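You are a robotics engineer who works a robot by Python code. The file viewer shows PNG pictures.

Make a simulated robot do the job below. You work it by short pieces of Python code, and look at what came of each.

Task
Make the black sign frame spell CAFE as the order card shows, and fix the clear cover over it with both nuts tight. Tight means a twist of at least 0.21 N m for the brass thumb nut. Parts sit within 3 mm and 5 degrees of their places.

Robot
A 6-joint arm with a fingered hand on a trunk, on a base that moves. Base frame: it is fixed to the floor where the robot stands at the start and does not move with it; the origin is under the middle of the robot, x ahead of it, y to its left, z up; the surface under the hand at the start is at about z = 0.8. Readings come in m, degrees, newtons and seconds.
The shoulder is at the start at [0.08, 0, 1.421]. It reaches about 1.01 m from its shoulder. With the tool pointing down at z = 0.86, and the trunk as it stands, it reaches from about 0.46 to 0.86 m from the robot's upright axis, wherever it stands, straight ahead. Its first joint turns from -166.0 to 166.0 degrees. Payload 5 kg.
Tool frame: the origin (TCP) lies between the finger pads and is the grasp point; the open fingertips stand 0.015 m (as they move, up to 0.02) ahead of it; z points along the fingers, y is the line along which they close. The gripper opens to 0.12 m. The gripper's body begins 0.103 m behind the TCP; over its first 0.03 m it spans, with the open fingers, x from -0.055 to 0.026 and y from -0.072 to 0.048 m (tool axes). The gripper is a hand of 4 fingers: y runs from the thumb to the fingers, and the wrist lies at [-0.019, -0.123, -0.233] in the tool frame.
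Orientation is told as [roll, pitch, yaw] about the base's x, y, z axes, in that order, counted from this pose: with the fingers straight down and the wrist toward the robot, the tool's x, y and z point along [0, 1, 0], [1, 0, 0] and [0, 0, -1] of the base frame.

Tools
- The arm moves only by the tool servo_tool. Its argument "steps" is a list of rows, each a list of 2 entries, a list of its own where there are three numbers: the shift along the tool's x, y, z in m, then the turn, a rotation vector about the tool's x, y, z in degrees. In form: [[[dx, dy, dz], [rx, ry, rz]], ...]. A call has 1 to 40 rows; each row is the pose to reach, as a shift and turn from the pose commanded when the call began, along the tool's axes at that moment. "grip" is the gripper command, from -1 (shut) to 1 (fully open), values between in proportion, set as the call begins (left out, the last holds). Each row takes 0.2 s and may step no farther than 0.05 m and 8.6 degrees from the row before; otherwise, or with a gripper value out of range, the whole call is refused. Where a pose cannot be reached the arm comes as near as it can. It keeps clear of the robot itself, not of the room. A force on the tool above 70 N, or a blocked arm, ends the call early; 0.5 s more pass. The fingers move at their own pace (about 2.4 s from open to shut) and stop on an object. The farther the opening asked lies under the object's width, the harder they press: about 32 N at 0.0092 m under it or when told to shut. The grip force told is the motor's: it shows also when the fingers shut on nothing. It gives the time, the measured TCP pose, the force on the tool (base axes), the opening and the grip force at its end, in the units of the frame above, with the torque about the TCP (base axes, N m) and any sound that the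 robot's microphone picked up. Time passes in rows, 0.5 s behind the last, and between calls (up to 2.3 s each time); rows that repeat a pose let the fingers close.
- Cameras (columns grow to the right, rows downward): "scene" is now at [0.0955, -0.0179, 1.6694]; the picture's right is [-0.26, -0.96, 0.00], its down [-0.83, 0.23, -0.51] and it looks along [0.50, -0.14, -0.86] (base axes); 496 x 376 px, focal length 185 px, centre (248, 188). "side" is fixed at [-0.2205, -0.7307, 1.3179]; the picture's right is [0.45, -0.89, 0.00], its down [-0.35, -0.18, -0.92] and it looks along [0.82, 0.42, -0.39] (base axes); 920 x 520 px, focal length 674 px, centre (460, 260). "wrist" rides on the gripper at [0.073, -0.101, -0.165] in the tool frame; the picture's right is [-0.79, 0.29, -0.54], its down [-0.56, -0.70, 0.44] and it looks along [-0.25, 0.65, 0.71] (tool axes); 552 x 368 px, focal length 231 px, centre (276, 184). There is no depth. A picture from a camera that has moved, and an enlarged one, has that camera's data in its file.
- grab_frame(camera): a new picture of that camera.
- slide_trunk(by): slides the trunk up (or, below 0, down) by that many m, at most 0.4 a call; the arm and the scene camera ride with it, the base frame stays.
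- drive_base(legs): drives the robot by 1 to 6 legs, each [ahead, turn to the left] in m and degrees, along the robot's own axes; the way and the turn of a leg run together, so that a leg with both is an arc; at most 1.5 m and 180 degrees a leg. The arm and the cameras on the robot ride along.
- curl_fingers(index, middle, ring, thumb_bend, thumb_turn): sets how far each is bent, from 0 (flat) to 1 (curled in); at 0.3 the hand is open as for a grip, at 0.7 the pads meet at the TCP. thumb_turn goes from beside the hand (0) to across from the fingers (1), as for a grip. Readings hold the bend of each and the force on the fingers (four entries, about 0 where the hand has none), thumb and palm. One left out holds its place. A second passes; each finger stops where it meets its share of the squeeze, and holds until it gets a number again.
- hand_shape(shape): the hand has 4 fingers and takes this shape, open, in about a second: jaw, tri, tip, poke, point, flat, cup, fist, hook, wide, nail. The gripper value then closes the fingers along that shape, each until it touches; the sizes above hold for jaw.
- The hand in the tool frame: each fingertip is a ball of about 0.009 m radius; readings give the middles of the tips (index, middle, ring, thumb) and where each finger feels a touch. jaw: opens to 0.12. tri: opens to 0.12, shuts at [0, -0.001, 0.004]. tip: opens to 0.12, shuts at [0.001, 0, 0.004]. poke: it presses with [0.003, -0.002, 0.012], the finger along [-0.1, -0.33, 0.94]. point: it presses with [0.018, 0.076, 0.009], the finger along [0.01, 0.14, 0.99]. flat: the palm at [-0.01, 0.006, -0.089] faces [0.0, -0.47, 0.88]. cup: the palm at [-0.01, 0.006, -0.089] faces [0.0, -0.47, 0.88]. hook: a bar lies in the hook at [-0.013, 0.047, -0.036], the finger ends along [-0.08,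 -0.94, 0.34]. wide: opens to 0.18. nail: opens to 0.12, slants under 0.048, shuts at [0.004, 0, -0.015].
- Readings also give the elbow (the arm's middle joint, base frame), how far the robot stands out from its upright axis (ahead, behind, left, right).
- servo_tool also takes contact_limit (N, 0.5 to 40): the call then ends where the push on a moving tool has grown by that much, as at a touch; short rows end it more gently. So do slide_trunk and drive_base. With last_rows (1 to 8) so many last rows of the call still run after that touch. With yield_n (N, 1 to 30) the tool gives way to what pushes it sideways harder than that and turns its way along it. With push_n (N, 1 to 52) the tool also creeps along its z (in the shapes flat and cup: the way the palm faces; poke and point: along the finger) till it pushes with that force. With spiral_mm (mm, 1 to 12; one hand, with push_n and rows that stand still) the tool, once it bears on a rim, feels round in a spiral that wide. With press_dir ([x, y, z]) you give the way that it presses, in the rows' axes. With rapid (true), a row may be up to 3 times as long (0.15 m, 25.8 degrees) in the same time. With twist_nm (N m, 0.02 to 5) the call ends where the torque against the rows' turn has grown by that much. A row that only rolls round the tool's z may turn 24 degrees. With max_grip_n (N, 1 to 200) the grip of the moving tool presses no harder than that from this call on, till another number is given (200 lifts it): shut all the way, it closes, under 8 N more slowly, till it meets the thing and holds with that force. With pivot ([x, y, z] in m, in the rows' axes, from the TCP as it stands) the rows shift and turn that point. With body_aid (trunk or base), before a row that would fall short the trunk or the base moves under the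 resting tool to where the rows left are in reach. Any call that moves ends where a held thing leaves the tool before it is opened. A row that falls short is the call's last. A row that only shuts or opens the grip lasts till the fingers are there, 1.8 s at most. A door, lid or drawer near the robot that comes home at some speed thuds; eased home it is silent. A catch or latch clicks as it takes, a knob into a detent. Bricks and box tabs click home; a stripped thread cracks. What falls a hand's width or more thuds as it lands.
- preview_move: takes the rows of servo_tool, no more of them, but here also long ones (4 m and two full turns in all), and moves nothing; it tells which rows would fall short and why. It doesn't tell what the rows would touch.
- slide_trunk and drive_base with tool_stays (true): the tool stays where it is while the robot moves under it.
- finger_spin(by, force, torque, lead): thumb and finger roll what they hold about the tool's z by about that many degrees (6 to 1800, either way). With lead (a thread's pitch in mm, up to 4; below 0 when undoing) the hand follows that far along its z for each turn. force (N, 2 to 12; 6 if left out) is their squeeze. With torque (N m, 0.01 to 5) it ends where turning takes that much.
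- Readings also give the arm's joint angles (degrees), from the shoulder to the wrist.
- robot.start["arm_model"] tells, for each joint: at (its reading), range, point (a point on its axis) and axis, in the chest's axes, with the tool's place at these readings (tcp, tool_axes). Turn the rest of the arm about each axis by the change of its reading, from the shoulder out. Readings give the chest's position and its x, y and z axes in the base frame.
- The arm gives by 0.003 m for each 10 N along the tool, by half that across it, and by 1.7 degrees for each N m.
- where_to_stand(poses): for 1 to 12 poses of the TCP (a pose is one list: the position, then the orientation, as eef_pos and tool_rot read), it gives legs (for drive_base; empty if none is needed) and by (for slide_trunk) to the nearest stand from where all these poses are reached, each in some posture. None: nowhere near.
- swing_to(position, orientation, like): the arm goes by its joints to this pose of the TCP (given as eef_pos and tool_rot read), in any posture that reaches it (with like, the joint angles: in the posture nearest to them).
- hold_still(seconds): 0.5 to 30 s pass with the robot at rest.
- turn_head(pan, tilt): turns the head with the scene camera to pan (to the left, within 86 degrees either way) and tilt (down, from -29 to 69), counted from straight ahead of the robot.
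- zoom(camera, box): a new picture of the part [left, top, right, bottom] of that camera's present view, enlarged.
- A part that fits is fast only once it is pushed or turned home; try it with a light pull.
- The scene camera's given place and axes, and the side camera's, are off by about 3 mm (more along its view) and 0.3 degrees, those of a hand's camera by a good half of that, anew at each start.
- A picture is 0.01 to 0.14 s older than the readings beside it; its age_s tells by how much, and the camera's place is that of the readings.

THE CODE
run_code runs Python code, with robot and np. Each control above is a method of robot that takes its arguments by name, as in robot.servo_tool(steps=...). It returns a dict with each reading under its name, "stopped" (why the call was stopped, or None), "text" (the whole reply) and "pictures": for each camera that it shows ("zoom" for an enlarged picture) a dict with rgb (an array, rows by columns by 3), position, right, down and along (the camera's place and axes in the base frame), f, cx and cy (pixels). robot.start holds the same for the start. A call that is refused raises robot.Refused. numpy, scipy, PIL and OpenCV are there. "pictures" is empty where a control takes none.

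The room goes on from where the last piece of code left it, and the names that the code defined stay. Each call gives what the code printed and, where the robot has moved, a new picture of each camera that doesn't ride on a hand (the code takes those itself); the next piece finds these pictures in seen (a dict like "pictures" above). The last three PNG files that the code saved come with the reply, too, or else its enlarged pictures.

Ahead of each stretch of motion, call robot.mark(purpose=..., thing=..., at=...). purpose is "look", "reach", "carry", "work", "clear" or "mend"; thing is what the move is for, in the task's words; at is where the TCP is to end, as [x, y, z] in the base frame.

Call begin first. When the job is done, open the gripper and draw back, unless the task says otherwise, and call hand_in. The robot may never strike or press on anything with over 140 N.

Request:
begin()

```text
The code runs in /workdir/runs/start0.
time_s: 0.0
eef_pos: [0.696, -0.1598, 1.1126]
tool_rot: [-0.1, 0.1, 0.0]
force: [0.5, 0.0, 0.0]
torque: [0.02, -0.03, -0.03]
gripper_width: 0.1194
grip_force: 0.1
shape: jaw
bend: [0.3, 0.3, 0.3, 0.3, 0.97]
finger forces: [0.1, 0.0, 0.0, 0.0, 0.1, 0.1]
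fingertips: [[0.0079, 0.0678, 0.0041], [-0.0137, 0.0693, 0.0049], [-0.0363, 0.0691, 0.0003], [0.0004, -0.0689, 0.0022]]
joint angles: [19.8, 36.3, 0.0, 102.6, 12.1, -103.3, -13.3]
elbow: [0.3369, -0.0925, 1.1163]
trunk travel left (down, up): [-0.7, 0.14]
robot x, y, heading: [-0.0013, -0.0019, -0.1]
stands out: [0.789, 0.296, 0.338, 0.338]
chest position: [-0.0004, 0.0012, 1.4204]
chest axes: [[1.0, 0.0, -0.0001], [0.0, 1.0, 0.0001], [0.0001, -0.0001, 1.0]]
head pan, tilt: [-15.3, 59.1]
at 0 s; pictures: scene, side
```

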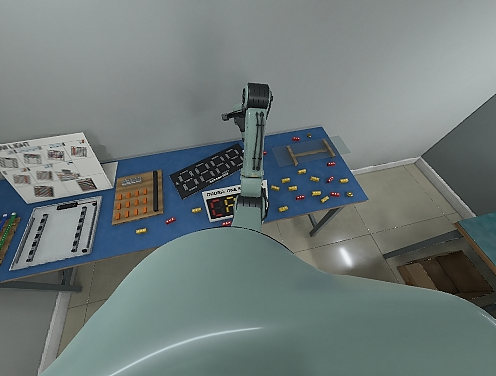

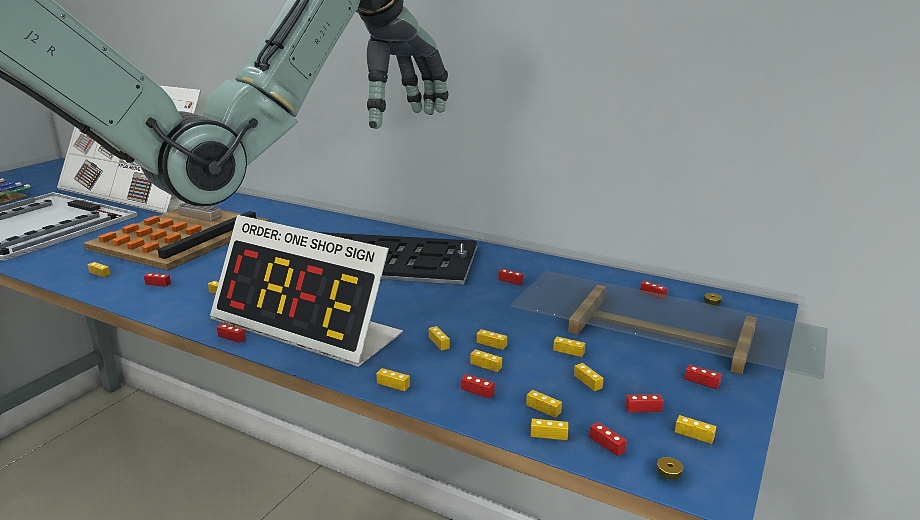

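```python
print(robot.start.keys())
print(robot.start.get("text"))
from PIL import Image
def save(p,name):
    Image.fromarray(np.asarray(p['rgb']).astype(np.uint8)).save(name)
z=robot.zoom(camera="side",box=[190,190,490,380]); save(z['pictures']['zoom'],'a.png')
print({k:v for k,v in z['pictures']['zoom'].items() if k!='rgb'}, z['pictures']['zoom']['rgb'].shape)
z=robot.zoom(camera="scene",box=[160,120,280,230]); save(z['pictures']['zoom'],'b.png')
z=robot.grab_frame(camera="wrist"); save(z['pictures']['wrist'],'c.png')
print(robot.start['arm_model'])
```

```text
dict_keys(['stopped', 'text', 'time_s', 'eef_pos', 'tool_rot', 'force', 'torque', 'gripper_width', 'grip_force', 'shape', 'bend', 'finger forces', 'fingertips', 'joint angles', 'elbow', 'trunk travel left (down, up)', 'robot x, y, heading', 'stands out', 'chest position', 'chest axes', 'head pan, tilt', 'pictures', 'arm_model'])
time_s: 0.0
eef_pos: [0.696, -0.1598, 1.1126]
tool_rot: [-0.1, 0.1, 0.0]
force: [0.5, 0.0, 0.0]
torque: [0.02, -0.03, -0.03]
gripper_width: 0.1194
grip_force: 0.1
shape: jaw
bend: [0.3, 0.3, 0.3, 0.3, 0.97]
finger forces: [0.1, 0.0, 0.0, 0.0, 0.1, 0.1]
fingertips: [[0.0079, 0.0678, 0.0041], [-0.0137, 0.0693, 0.0049], [-0.0363, 0.0691, 0.0003], [0.0004, -0.0689, 0.0022]]
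joint angles: [19.8, 36.3, 0.0, 102.6, 12.1, -103.3, -13.3]
elbow: [0.3369, -0.0925, 1.1163]
trunk travel left (down, up): [-0.7, 0.14]
robot x, y, heading: [-0.0013, -0.0019, -0.1]
stands out: [0.789, 0.296, 0.338, 0.338]
chest position: [-0.0004, 0.0012, 1.4204]
chest axes: [[1.0, 0.0, -0.0001], [0.0, 1.0, 0.0001], [0.0001, -0.0001, 1.0]]
head pan, tilt: [-15.3, 59.1]
{'position': array([-0.2205, -0.7307,  1.3179]), 'right': array([ 0.4535, -0.8913,  0.    ]), 'down': array([-0.3498, -0.178 , -0.9198]), 'along': array([ 0.8198,  0.4171, -0.3924]), 'f': 1845.2, 'cx': 788.4, 'cy': 191.6, 'age_s': 0.045} (520, 920, 3)
{'at': [19.84, 36.31, 0.0, 102.57, 12.1, -103.26, -13.27], 'range': [[-164.0, 164.0], [-66.0, 124.0], [0.0, 0.0], [2.0, 147.0], [-164.0, 164.0], [-115.0, 115.0], [-172.0, 172.0]], 'point': [[0.0798, 0.0001, 0.1051], [0.0799, 0.0001, 0.0001], [0.1479, -0.0245, -0.0983], [0.336, -0.0923, -0.3051], [0.4307, -0.1265, -0.2486], [0.5736, -0.1781, -0.0745], [0.6158, -0.1781, -0.1304]], 'axis': [[0.0001, -0.0001, -1.0], [-0.3395, -0.9406, 0.0], [0.0, 0.0, 0.0], [-0.3395, -0.9406, 0.0], [0.6186, -0.2232, 0.7533], [-0.1834, -0.9733, -0.1378], [0.6018, -0.0003, -0.7986]], 'slides': [False, False, False, False, False, False, False], 'tcp': [0.6966, -0.1587, -0.3075], 'tool_axes': [[0.0001, 1.0, -0.0003], [1.0, -0.0001, 0.0], [0.0, -0.0003, -1.0]]}
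at 0 s; pictures: a.png, b.png, c.png
```

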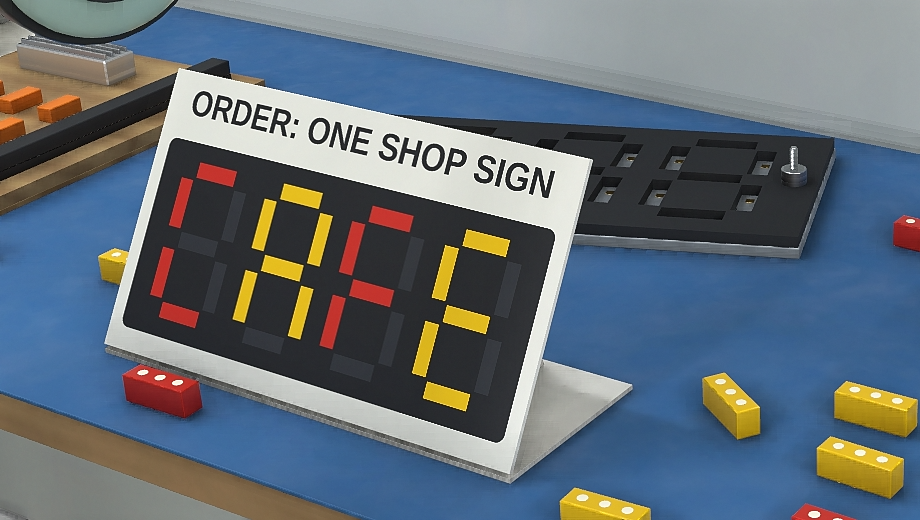

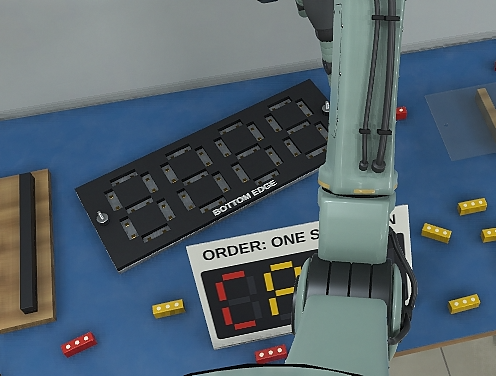

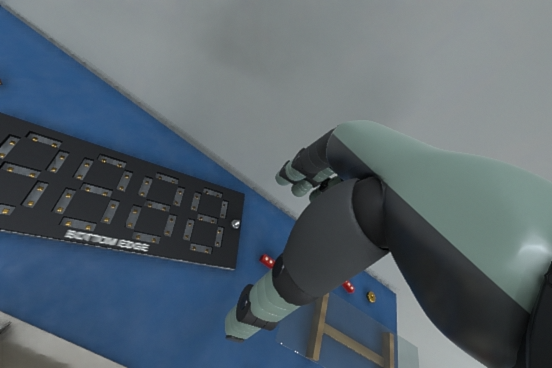

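```python
z=robot.zoom(camera="wrist",box=[100,140,260,280]); save(z['pictures']['zoom'],'a.png')
z=robot.zoom(camera="side",box=[480,240,840,500]); save(z['pictures']['zoom'],'b.png')
z=robot.zoom(camera="scene",box=[260,120,370,230]); save(z['pictures']['zoom'],'c.png')
```

```text
at 0 s; pictures: a.png, b.png, c.png
```

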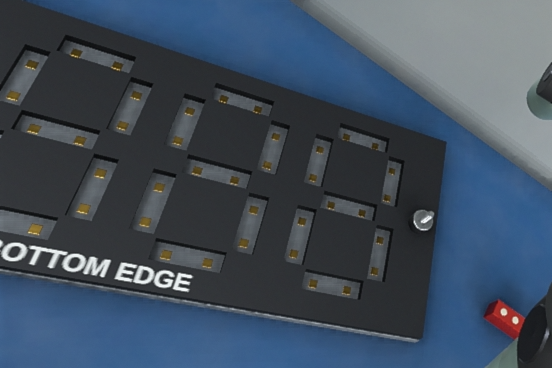

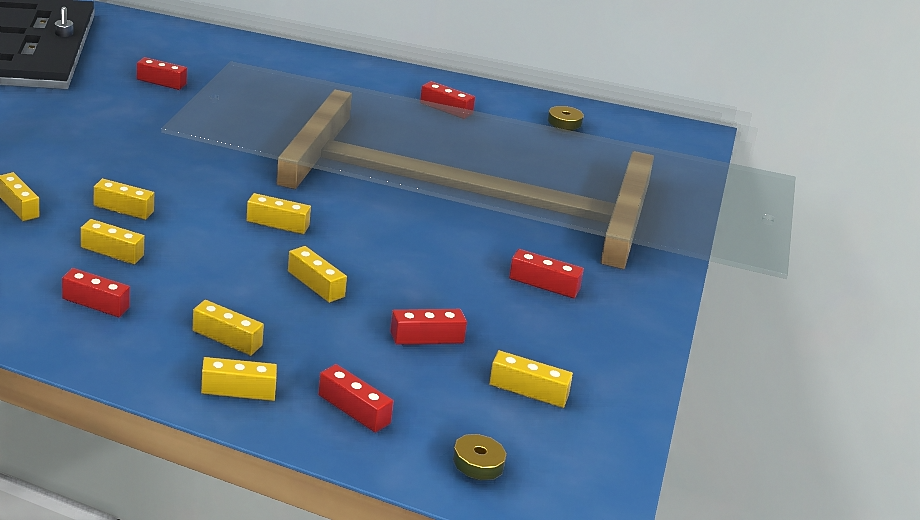

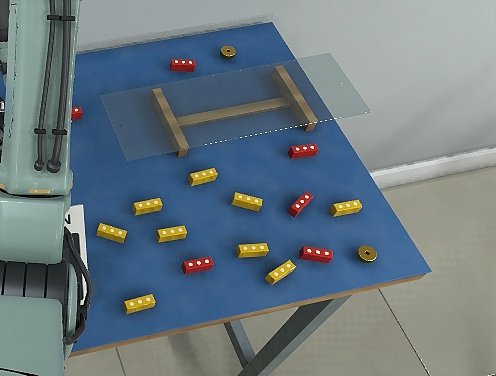

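```python
import cv2
from scipy.spatial.transform import Rotation as Rot
def ray(p,u,v):
    d=np.array(p['along'])+np.array(p['right'])*(u-p['cx'])/p['f']+np.array(p['down'])*(v-p['cy'])/p['f']
    return np.array(p['position'],float),d/np.linalg.norm(d)
def onz(p,u,v,z):
    o,d=ray(p,u,v); return o+d*(z-o[2])/d[2]
def proj(p,X):
    X=np.asarray(X,float)-np.array(p['position'])
    a=X@np.array(p['along'])
    return np.stack([p['cx']+p['f']*(X@np.array(p['right']))/a,p['cy']+p['f']*(X@np.array(p['down']))/a],-1)
def tri(*rs):
    A=np.zeros((3,3));b=np.zeros(3)
    for o,d in rs:
        M=np.eye(3)-np.outer(d,d);A+=M;b+=M@o
    X=np.linalg.solve(A,b)
    return X,[float(np.linalg.norm(np.cross(X-o,d))) for o,d in rs]
def zoom(cam,box): return robot.zoom(camera=cam,box=[int(b) for b in box])['pictures']['zoom']
np.set_printoptions(precision=4,suppress=True,linewidth=160)
Z1=zoom("side",[540,380,694,467]); save(Z1,'a.png')
Z2=zoom("scene",[280,160,363,223]); save(Z2,'b.png')
Z3=zoom("side",[370,220,524,307]); save(Z3,'c.png')
for p in (Z1,Z2,Z3): print({k:v for k,v in p.items() if k!='rgb'})
```

```text
{'position': array([-0.2205, -0.7307,  1.3179]), 'right': array([ 0.4535, -0.8913,  0.    ]), 'down': array([-0.3498, -0.178 , -0.9198]), 'along': array([ 0.8198,  0.4171, -0.3924]), 'f': 4027.8, 'cx': -477.9, 'cy': -716.8, 'age_s': 0.045}
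{'position': array([ 0.0955, -0.0179,  1.6694]), 'right': array([-0.2634, -0.9647,  0.    ]), 'down': array([-0.8278,  0.226 , -0.5135]), 'along': array([ 0.4954, -0.1352, -0.8581]), 'f': 1105.6, 'cx': -190.7, 'cy': 167.1, 'age_s': 0.027}
{'position': array([-0.2205, -0.7307,  1.3179]), 'right': array([ 0.4535, -0.8913,  0.    ]), 'down': array([-0.3498, -0.178 , -0.9198]), 'along': array([ 0.8198,  0.4171, -0.3924]), 'f': 4027.8, 'cx': 537.7, 'cy': 239.1, 'age_s': 0.045}
at 0 s; pictures: a.png, b.png, c.png
```

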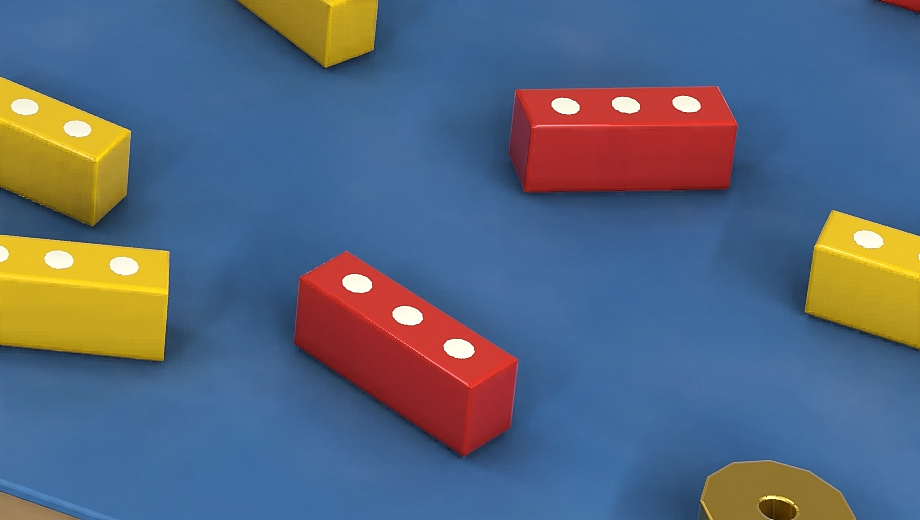

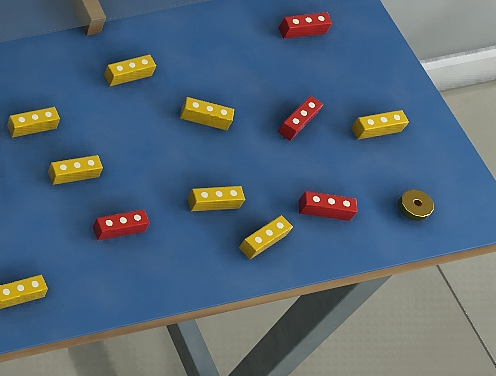

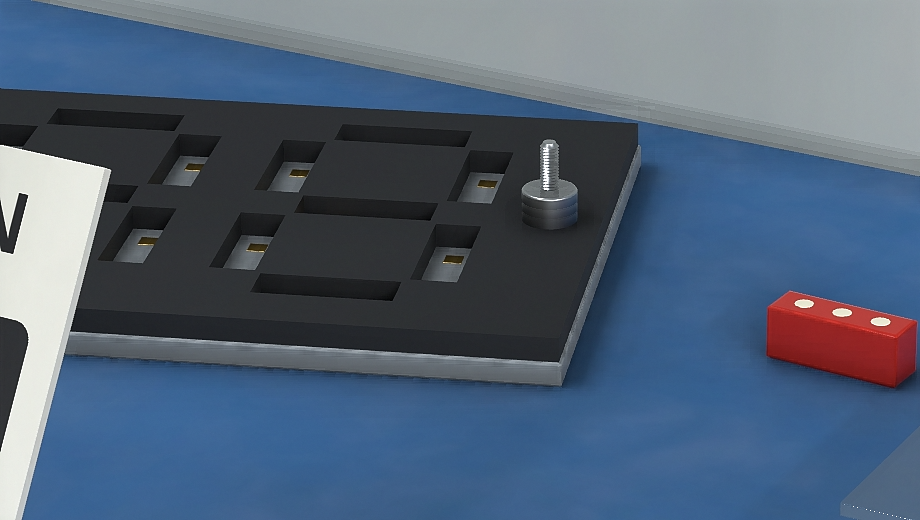

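```python
for a,b in [((565,105),(311,105)),((625,104),(303,113)),((686,103),(296,122)),((565,105),(296,122)),((686,103),(311,105)),((357,283),(316,198)),((407,315),(331,201)),((459,348),(346,204)),((777,507),(418,202))]:
    print(tri(ray(Z1,*a),ray(Z2,*b)))
for z in (0.8,0.81,0.815,0.82):
    print(z,[onz(Z1,u,v,z) for u,v in [(300,277),(347,251),(518,360),(472,388)]])
```

```text
(array([ 0.519 , -0.6062,  0.8283]), [0.0057239078317376825, 0.005723907831737593])
(array([ 0.5261, -0.6113,  0.8182]), [0.0037093499727122573, 0.003709349972712258])
(array([ 0.5313, -0.6165,  0.8093]), [0.013648024010578803, 0.01364802401057858])
(array([ 0.5187, -0.6001,  0.8188]), [0.003943681811554127, 0.003943681811554583])
(array([ 0.5322, -0.6228,  0.8183]), [0.003738473044901794, 0.0037384730449013907])
(array([ 0.4411, -0.578 ,  0.8181]), [0.0031242601999329628, 0.003124260199932925])
(array([ 0.4351, -0.5896,  0.8182]), [0.003445671061290633, 0.0034456710612905967])
(array([ 0.4291, -0.6012,  0.8182]), [0.003813616504985748, 0.0038136165049858744])
(array([ 0.4148, -0.6653,  0.8151]), [0.0032300995438251986, 0.0032300995438256175])
0.8 [array([ 0.4661, -0.5626,  0.8   ]), array([ 0.4791, -0.5688,  0.8   ]), array([ 0.4598, -0.6097,  0.8   ]), array([ 0.4469, -0.6037,  0.8   ])]
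0.81 [array([ 0.4528, -0.5658,  0.81  ]), array([ 0.4656, -0.5719,  0.81  ]), array([ 0.4466, -0.612 ,  0.81  ]), array([ 0.434 , -0.6062,  0.81  ])]
0.815 [array([ 0.4462, -0.5675,  0.815 ]), array([ 0.4588, -0.5735,  0.815 ]), array([ 0.4401, -0.6132,  0.815 ]), array([ 0.4276, -0.6074,  0.815 ])]
0.82 [array([ 0.4396, -0.5691,  0.82  ]), array([ 0.4521, -0.575 ,  0.82  ]), array([ 0.4335, -0.6144,  0.82  ]), array([ 0.4211, -0.6086,  0.82  ])]
at 0 s; pictures: none, as the robot has not moved
```

```python
Z4=zoom("scene",[165,135,248,198]); save(Z4,'a.png')
Z5=zoom("scene",[120,190,244,260]); save(Z5,'b.png')
Z6=zoom("scene",[268,122,351,185]); save(Z6,'c.png')
```

```text
at 0 s; pictures: a.png, b.png, c.png
```

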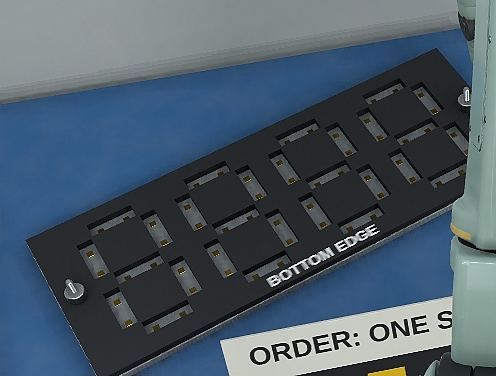

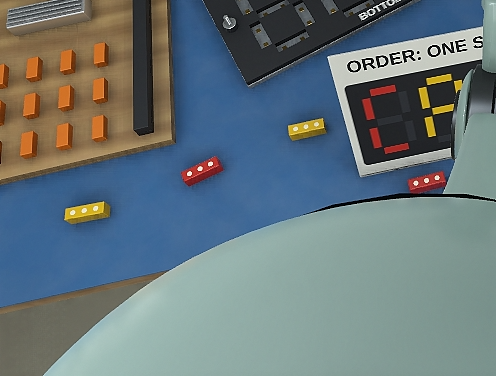

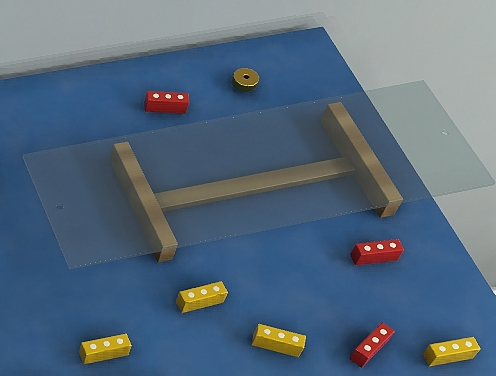

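```python
Z7=zoom("side",[490,255,644,342]); save(Z7,'a.png')
Z8=zoom("side",[690,280,844,390]); save(Z8,'b.png')
Z9=zoom("side",[70,220,300,350]); save(Z9,'c.png')
```

```text
at 0 s; pictures: a.png, b.png, c.png
```

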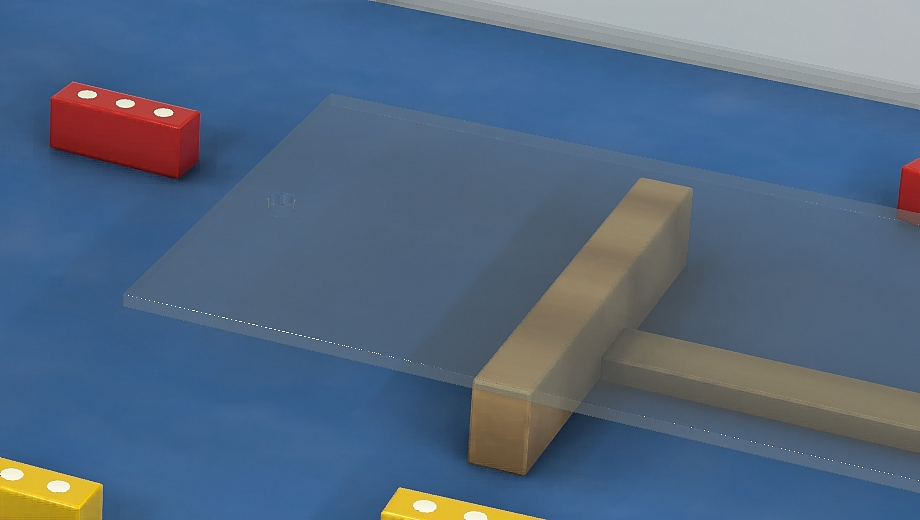

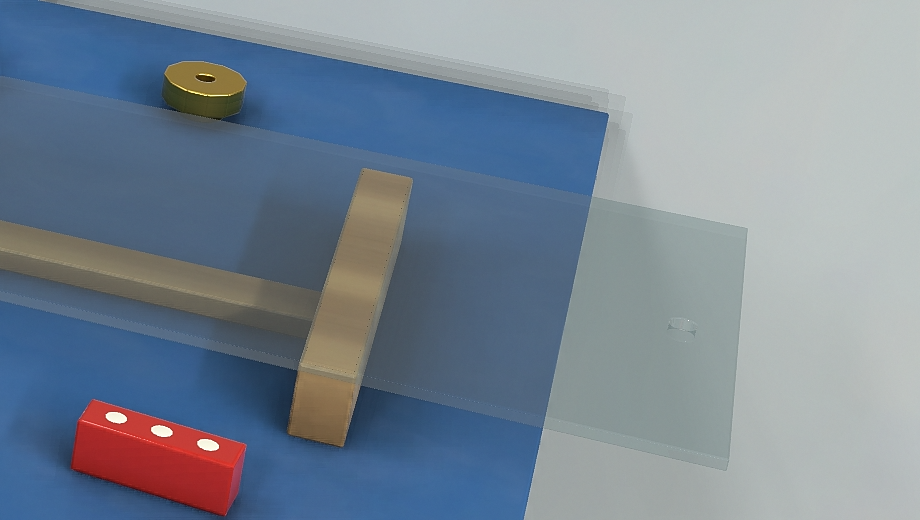

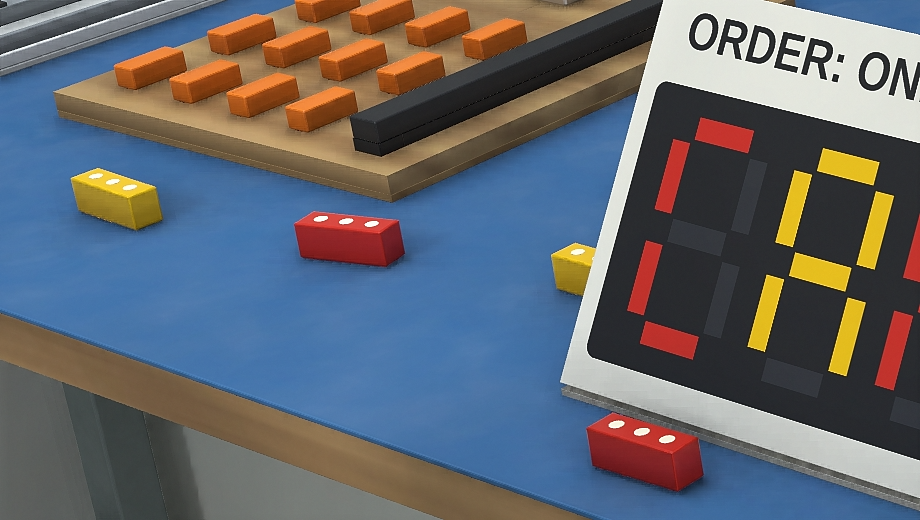

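```python
NAT={'scene':(496,376,185.,248.,188.),'side':(920,520,674.,460.,260.),'wrist':(552,368,231.,276.,184.)}
def mosaic(cam,box=None,S=6):
    W,H,f0,cx0,cy0=NAT[cam]
    full=robot.grab_frame(camera=cam)['pictures'][cam]
    f0,cx0,cy0=full['f'],full['cx'],full['cy']
    if box is None: box=[0,0,W,H]
    l,t,r,b=[int(x) for x in box]
    l=max(l,0);t=max(t,0);r=min(r,W);b=min(b,H)
    tw,th=int(np.ceil(W/S)),int(np.ceil(H/S))
    out=np.zeros(((b-t)*S,(r-l)*S,3),np.uint8)
    P=dict(position=np.array(full['position']),right=np.array(full['right']),down=np.array(full['down']),along=np.array(full['along']),f=f0*S,cx=(cx0-l)*S,cy=(cy0-t)*S,cam=cam)
    for y in range(t,b,th-4):
        for x in range(l,r,tw-4):
            x0=min(x,W-tw);y0=min(y,H-th)
            z=zoom(cam,[x0,y0,x0+tw,y0+th])
            s=P['f']/z['f']
            # continuous coords with pixel centres at +0.5
            M=np.array([[s,0,P['cx']-s*z['cx']+0.5*s-0.5],[0,s,P['cy']-s*z['cy']+0.5*s-0.5]])
            im=cv2.warpAffine(np.asarray(z['rgb']),M,(out.shape[1],out.shape[0]),flags=cv2.INTER_LINEAR)
            m=np.zeros(z['rgb'].shape[:2],np.uint8); m[2:-2,2:-2]=1
            m=cv2.warpAffine(m,M,(out.shape[1],out.shape[0]),flags=cv2.INTER_NEAREST)>0
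            out[m]=im[m]
    P['rgb']=out
    return P
import time
t0=time.time()
MS0=mosaic('scene',[125,120,360,240]); MD0=mosaic('side',[70,220,840,500]); MW0=mosaic('wrist',[0,100,430,368])
print(time.time()-t0, MS0['f'],MD0['f'],MW0['f'])
def dots(P,amin=8,amax=6000):
    im=P['rgb'].astype(np.float32)
    mn=im.min(2); mx=im.max(2)
    w=((mn>165)&(mx-mn<60)).astype(np.uint8)
    hsv=cv2.cvtColor(P['rgb'],cv2.COLOR_RGB2HSV)
    h,s,v=[hsv[...,i].astype(int) for i in range(3)]
    red=((h<8)|(h>170))&(s>90)&(v>70); yel=(h>17)&(h<35)&(s>90)&(v>110)
    n,lab,st,c=cv2.connectedComponentsWithStats(w)
    res=[]
    for i in range(1,n):
        x,y,ww,hh,a=st[i]
        if a<amin or a>amax: continue
        k=6
        sl=(slice(max(y-k,0),y+hh+k),slice(max(x-k,0),x+ww+k))
        m=(lab[sl]==i).astype(np.uint8)
        d1=cv2.dilate(m,np.ones((3,3)));d2=cv2.dilate(m,np.ones((7,7)))
        ring=(d2>0)&(d1==0)
        fr,fy=red[sl][ring].mean(),yel[sl][ring].mean()
        if max(fr,fy)<0.6: continue
        bl=im[sl][...,2]; bg=np.median(bl[ring]); fg=np.percentile(bl[m>0],75)
        wt=np.clip((bl-bg)/(fg-bg),0,1)*(cv2.dilate(m,np.ones((5,5)))>0)
        wt[wt<0.25]=0
        yy,xx=np.mgrid[sl[0].start:sl[0].start+m.shape[0],sl[1].start:sl[1].start+m.shape[1]]
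        res.append(((wt*xx).sum()/wt.sum()+0.5,(wt*yy).sum()/wt.sum()+0.5,'R' if fr>fy else 'Y',a))
    return res
def bars_from(P,z,corr=None):
    D=dots(P); Q=P if corr is None else corr(P)
    X=np.array([onz(Q,d[0],d[1],z) for d in D]); out=[]
    for i in range(len(D)):
        nb=[j for j in range(len(D)) if j!=i and D[j][2]==D[i][2] and 0.009<np.linalg.norm(X[j]-X[i])<0.017]
        if len(nb)==2 and np.linalg.norm(X[nb[0]]+X[nb[1]]-2*X[i])<0.004:
            a,b=nb
            if X[a][1]>X[b][1]: a,b=b,a
            d=X[b]-X[a]
            out.append(dict(c=(X[a]+X[b]+X[i])/3,ang=np.degrees(np.arctan2(-d[0],d[1])),col=D[i][2],uv=[D[k][:2] for k in (a,i,b)],L=np.linalg.norm(d)))
    return out
for P in (MS0,MD0,MW0):
    print(P['cam'])
    for b in sorted(bars_from(P,0.817),key=lambda b:b['c'][1]): print(b['col'],b['c'],round(b['ang'],1),round(b['L'],4))
save(MS0,'a.png'); save(MW0,'b.png')
```

```text
62.53384804725647 1111.1999999999998 4045.2000000000003 1385.4
scene
Y [ 0.4972 -0.6768  0.817 ] -3.6 0.0259
R [ 0.6207 -0.6665  0.817 ] -7.3 0.0259
R [ 0.5232 -0.6092  0.817 ] 28.0 0.0258
R [ 0.4323 -0.5873  0.817 ] -25.3 0.0259
R [ 0.8645 -0.5468  0.817 ] -19.3 0.0258
Y [ 0.5508 -0.5274  0.817 ] -33.5 0.026
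Y [ 0.4185 -0.5198  0.817 ] 17.3 0.0259
Y [ 0.4653 -0.495   0.817 ] -11.2 0.0259
Y [ 0.6158 -0.4782  0.817 ] 1.3 0.026
R [ 0.4631 -0.4024  0.817 ] -3.5 0.026
Y [ 0.5263 -0.3853  0.817 ] -4.4 0.0259
Y [ 0.5846 -0.3676  0.817 ] -2.1 0.026
Y [ 0.5525 -0.2946  0.817 ] -35.7 0.026
Y [ 0.426  -0.2928  0.817 ] 0.9 0.026
R [ 0.4245 -0.001   0.817 ] -0.3 0.0261
Y [0.5335 0.1301 0.817 ] -1.2 0.0259
R [0.5116 0.2613 0.817 ] 13.6 0.026
Y [0.4945 0.3957 0.817 ] -3.6 0.026
side
Y [ 0.5072 -0.6806  0.817 ] -3.5 0.0261
R [ 0.6321 -0.6706  0.817 ] -6.8 0.0261
R [ 0.5331 -0.6128  0.817 ] 28.6 0.0261
R [ 0.4412 -0.5907  0.817 ] -25.1 0.026
R [ 0.879  -0.5505  0.817 ] -19.3 0.0261
Y [ 0.5604 -0.5307  0.817 ] -33.5 0.026
Y [ 0.4269 -0.523   0.817 ] 17.8 0.026
Y [ 0.474  -0.4982  0.817 ] -11.0 0.026
Y [ 0.6259 -0.4815  0.817 ] 1.7 0.026
R [ 0.4712 -0.4056  0.817 ] -3.4 0.026
Y [ 0.5347 -0.3883  0.817 ] -4.3 0.026
Y [ 0.5936 -0.3705  0.817 ] -1.7 0.026
R [ 0.8172 -0.3066  0.817 ] -4.2 0.026
Y [ 0.5607 -0.2975  0.817 ] -35.6 0.0259
Y [ 0.4333 -0.2961  0.817 ] 1.0 0.0259
R [ 0.4302 -0.0052  0.817 ] -0.1 0.0259
R [0.5161 0.2561 0.817 ] 14.1 0.0258
Y [0.4982 0.3893 0.817 ] -3.5 0.0257
wrist
at 0 s; pictures: a.png
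```

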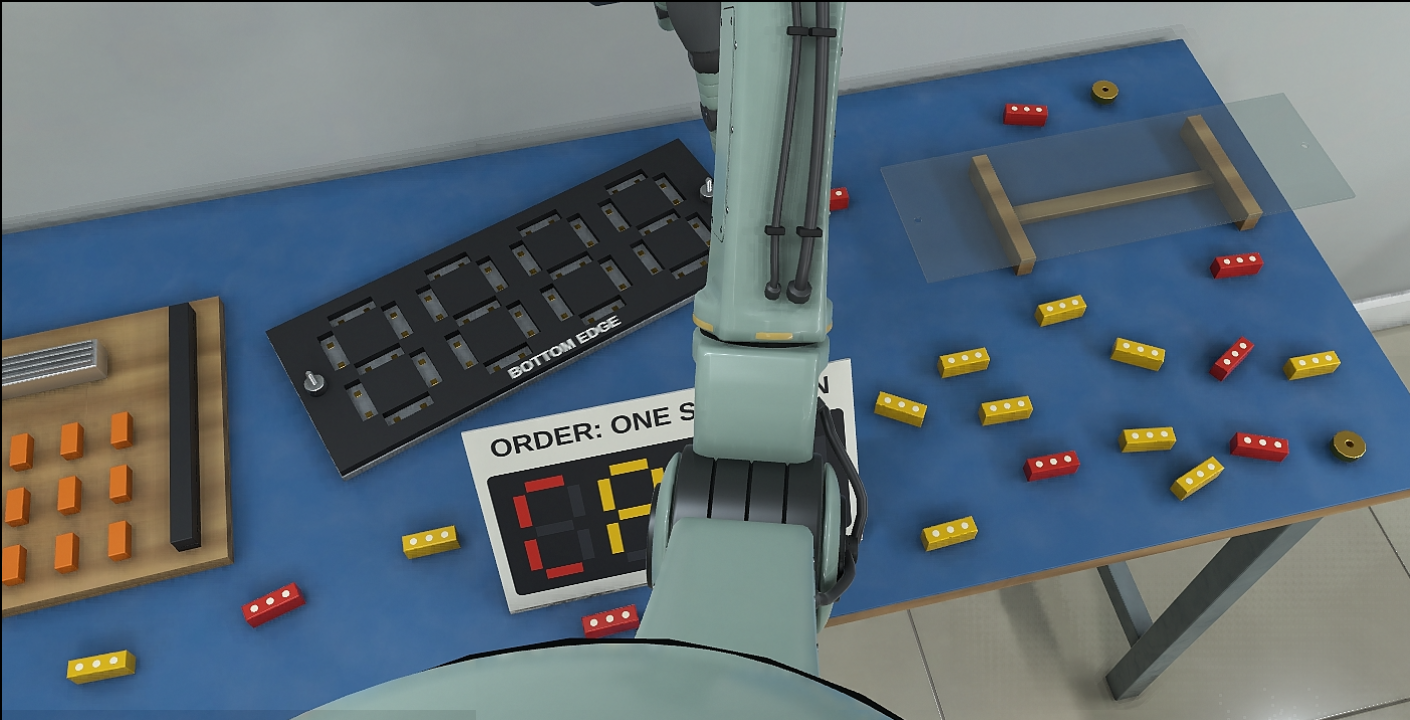

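```python
def show(P,name,box=None,scale=None):
    im=P['rgb'] if isinstance(P,dict) else P
    if box is not None: im=im[int(box[1]):int(box[3]),int(box[0]):int(box[2])]
    if scale: im=cv2.resize(im,None,fx=scale,fy=scale,interpolation=cv2.INTER_AREA if scale<1 else cv2.INTER_CUBIC)
    Image.fromarray(im).save(name)
show(MW0,'b.png',scale=0.5)
print(dots(MW0))
```

```text
[(np.float64(1600.071535935993), np.float64(952.36748484635), 'R', np.int32(147)), (np.float64(1626.5147346172307), np.float64(971.2919165362346), 'R', np.int32(147)), (np.float64(2094.473134982051), np.float64(1106.1879785286826), 'R', np.int32(94)), (np.float64(2112.887798237337), np.float64(1127.8979330685454), 'R', np.int32(90))]
at 0 s; pictures: b.png
```

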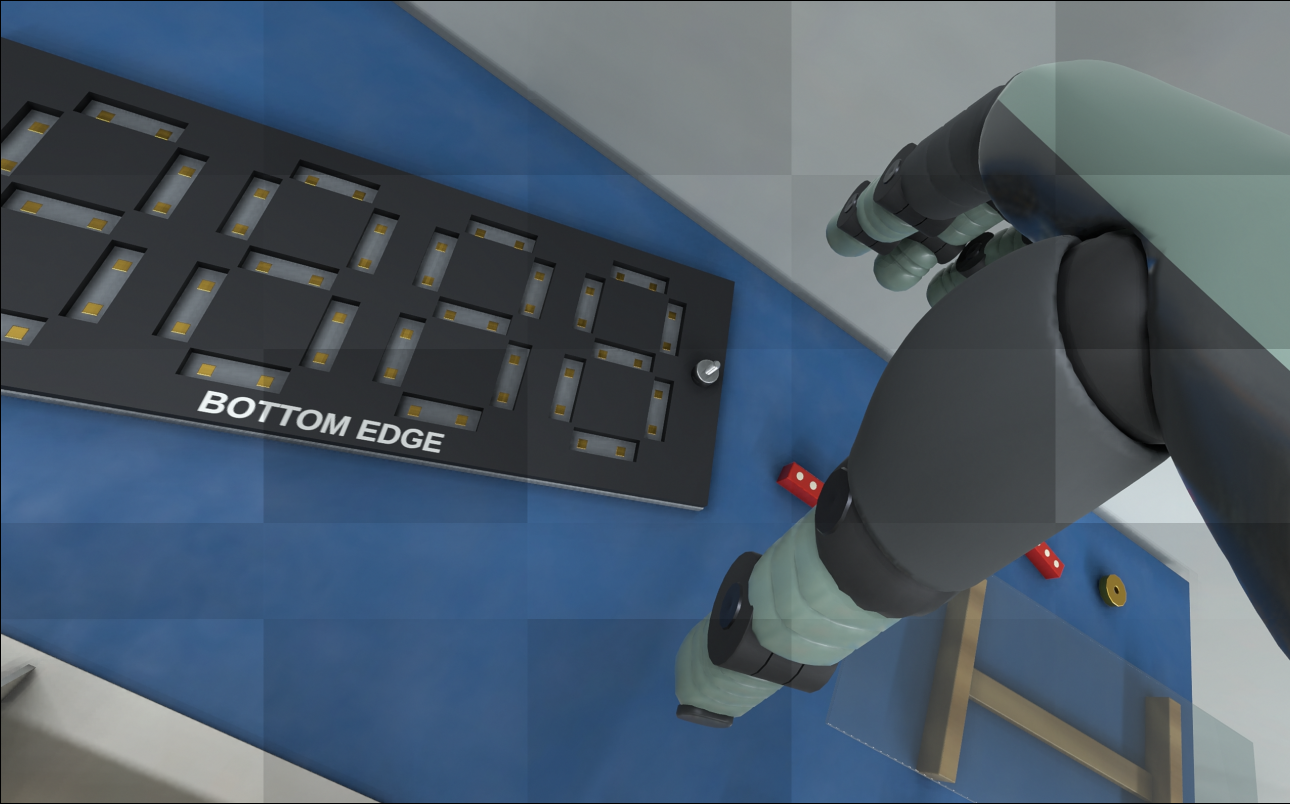

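```python
def height(P,uvb,uvt,zb=0.8):
    B=onz(P,*uvb,zb); o,d=ray(P,*uvt)
    X,_=tri((o,d),(B,np.array([0,0,1.]))); return B,X[2]-zb
ZT=0.803
print('frame',height(Z3,(561,385),(561,363),ZT),height(Z3,(561,385),(562,336),ZT))
print('bar',height(Z1,(464,456),(472,388),ZT),height(Z1,(526,191),(531,126),ZT))
print('post',height(Z3,(549,218),(549,191),ZT+0.014),height(Z3,(549,218),(549,142),ZT+0.014))
print('stand',height(Z7,(469,463),(473,384),ZT))
print('cover t',height(Z7,(123,305),(124,293),ZT+0.025))
def rect(P,z,x0,x1,y0,y1,res=0.0004,ang=0,org=(0,0)):
    # picture: up=+x', left=+y' in a frame turned by ang about org
    xs=np.arange(x1,x0,-res);ys=np.arange(y1,y0,-res)
    Xg,Yg=np.meshgrid(xs,ys,indexing='ij')
    c,s=np.cos(np.radians(ang)),np.sin(np.radians(ang))
    W=np.stack([org[0]+c*Xg-s*Yg,org[1]+s*Xg+c*Yg,np.full_like(Xg,z)],-1)
    uv=proj(P,W).astype(np.float32)-0.5
    return cv2.remap(np.asarray(P['rgb']),uv[...,0],uv[...,1],cv2.INTER_LINEAR)
def gam(im,g=0.6): return (255*(im/255.)**g).astype(np.uint8)
show(gam(rect(MW0,0.814,0.58,0.92,-0.3,0.22)),'a.png')
show(gam(rect(MS0,0.814,0.58,0.92,-0.3,0.22)),'b.png')
```

```text
frame (array([ 0.7589, -0.2403,  0.803 ]), np.float64(0.007278058901373119)) (array([ 0.7589, -0.2403,  0.803 ]), np.float64(0.016164275808619233))
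bar (array([ 0.4221, -0.6084,  0.803 ]), np.float64(0.01622298418368695)) (array([ 0.5127, -0.5978,  0.803 ]), np.float64(0.016433900145153113))
post (array([ 0.843 , -0.1937,  0.817 ]), np.float64(0.009371314987101642)) (array([ 0.843 , -0.1937,  0.817 ]), np.float64(0.026242980132936133))
stand (array([ 0.6758, -0.4639,  0.803 ]), np.float64(0.023179605228828115))
cover t (array([ 0.6727, -0.3669,  0.828 ]), np.float64(0.0035928636060409413))
at 0 s; pictures: a.png, b.png
```

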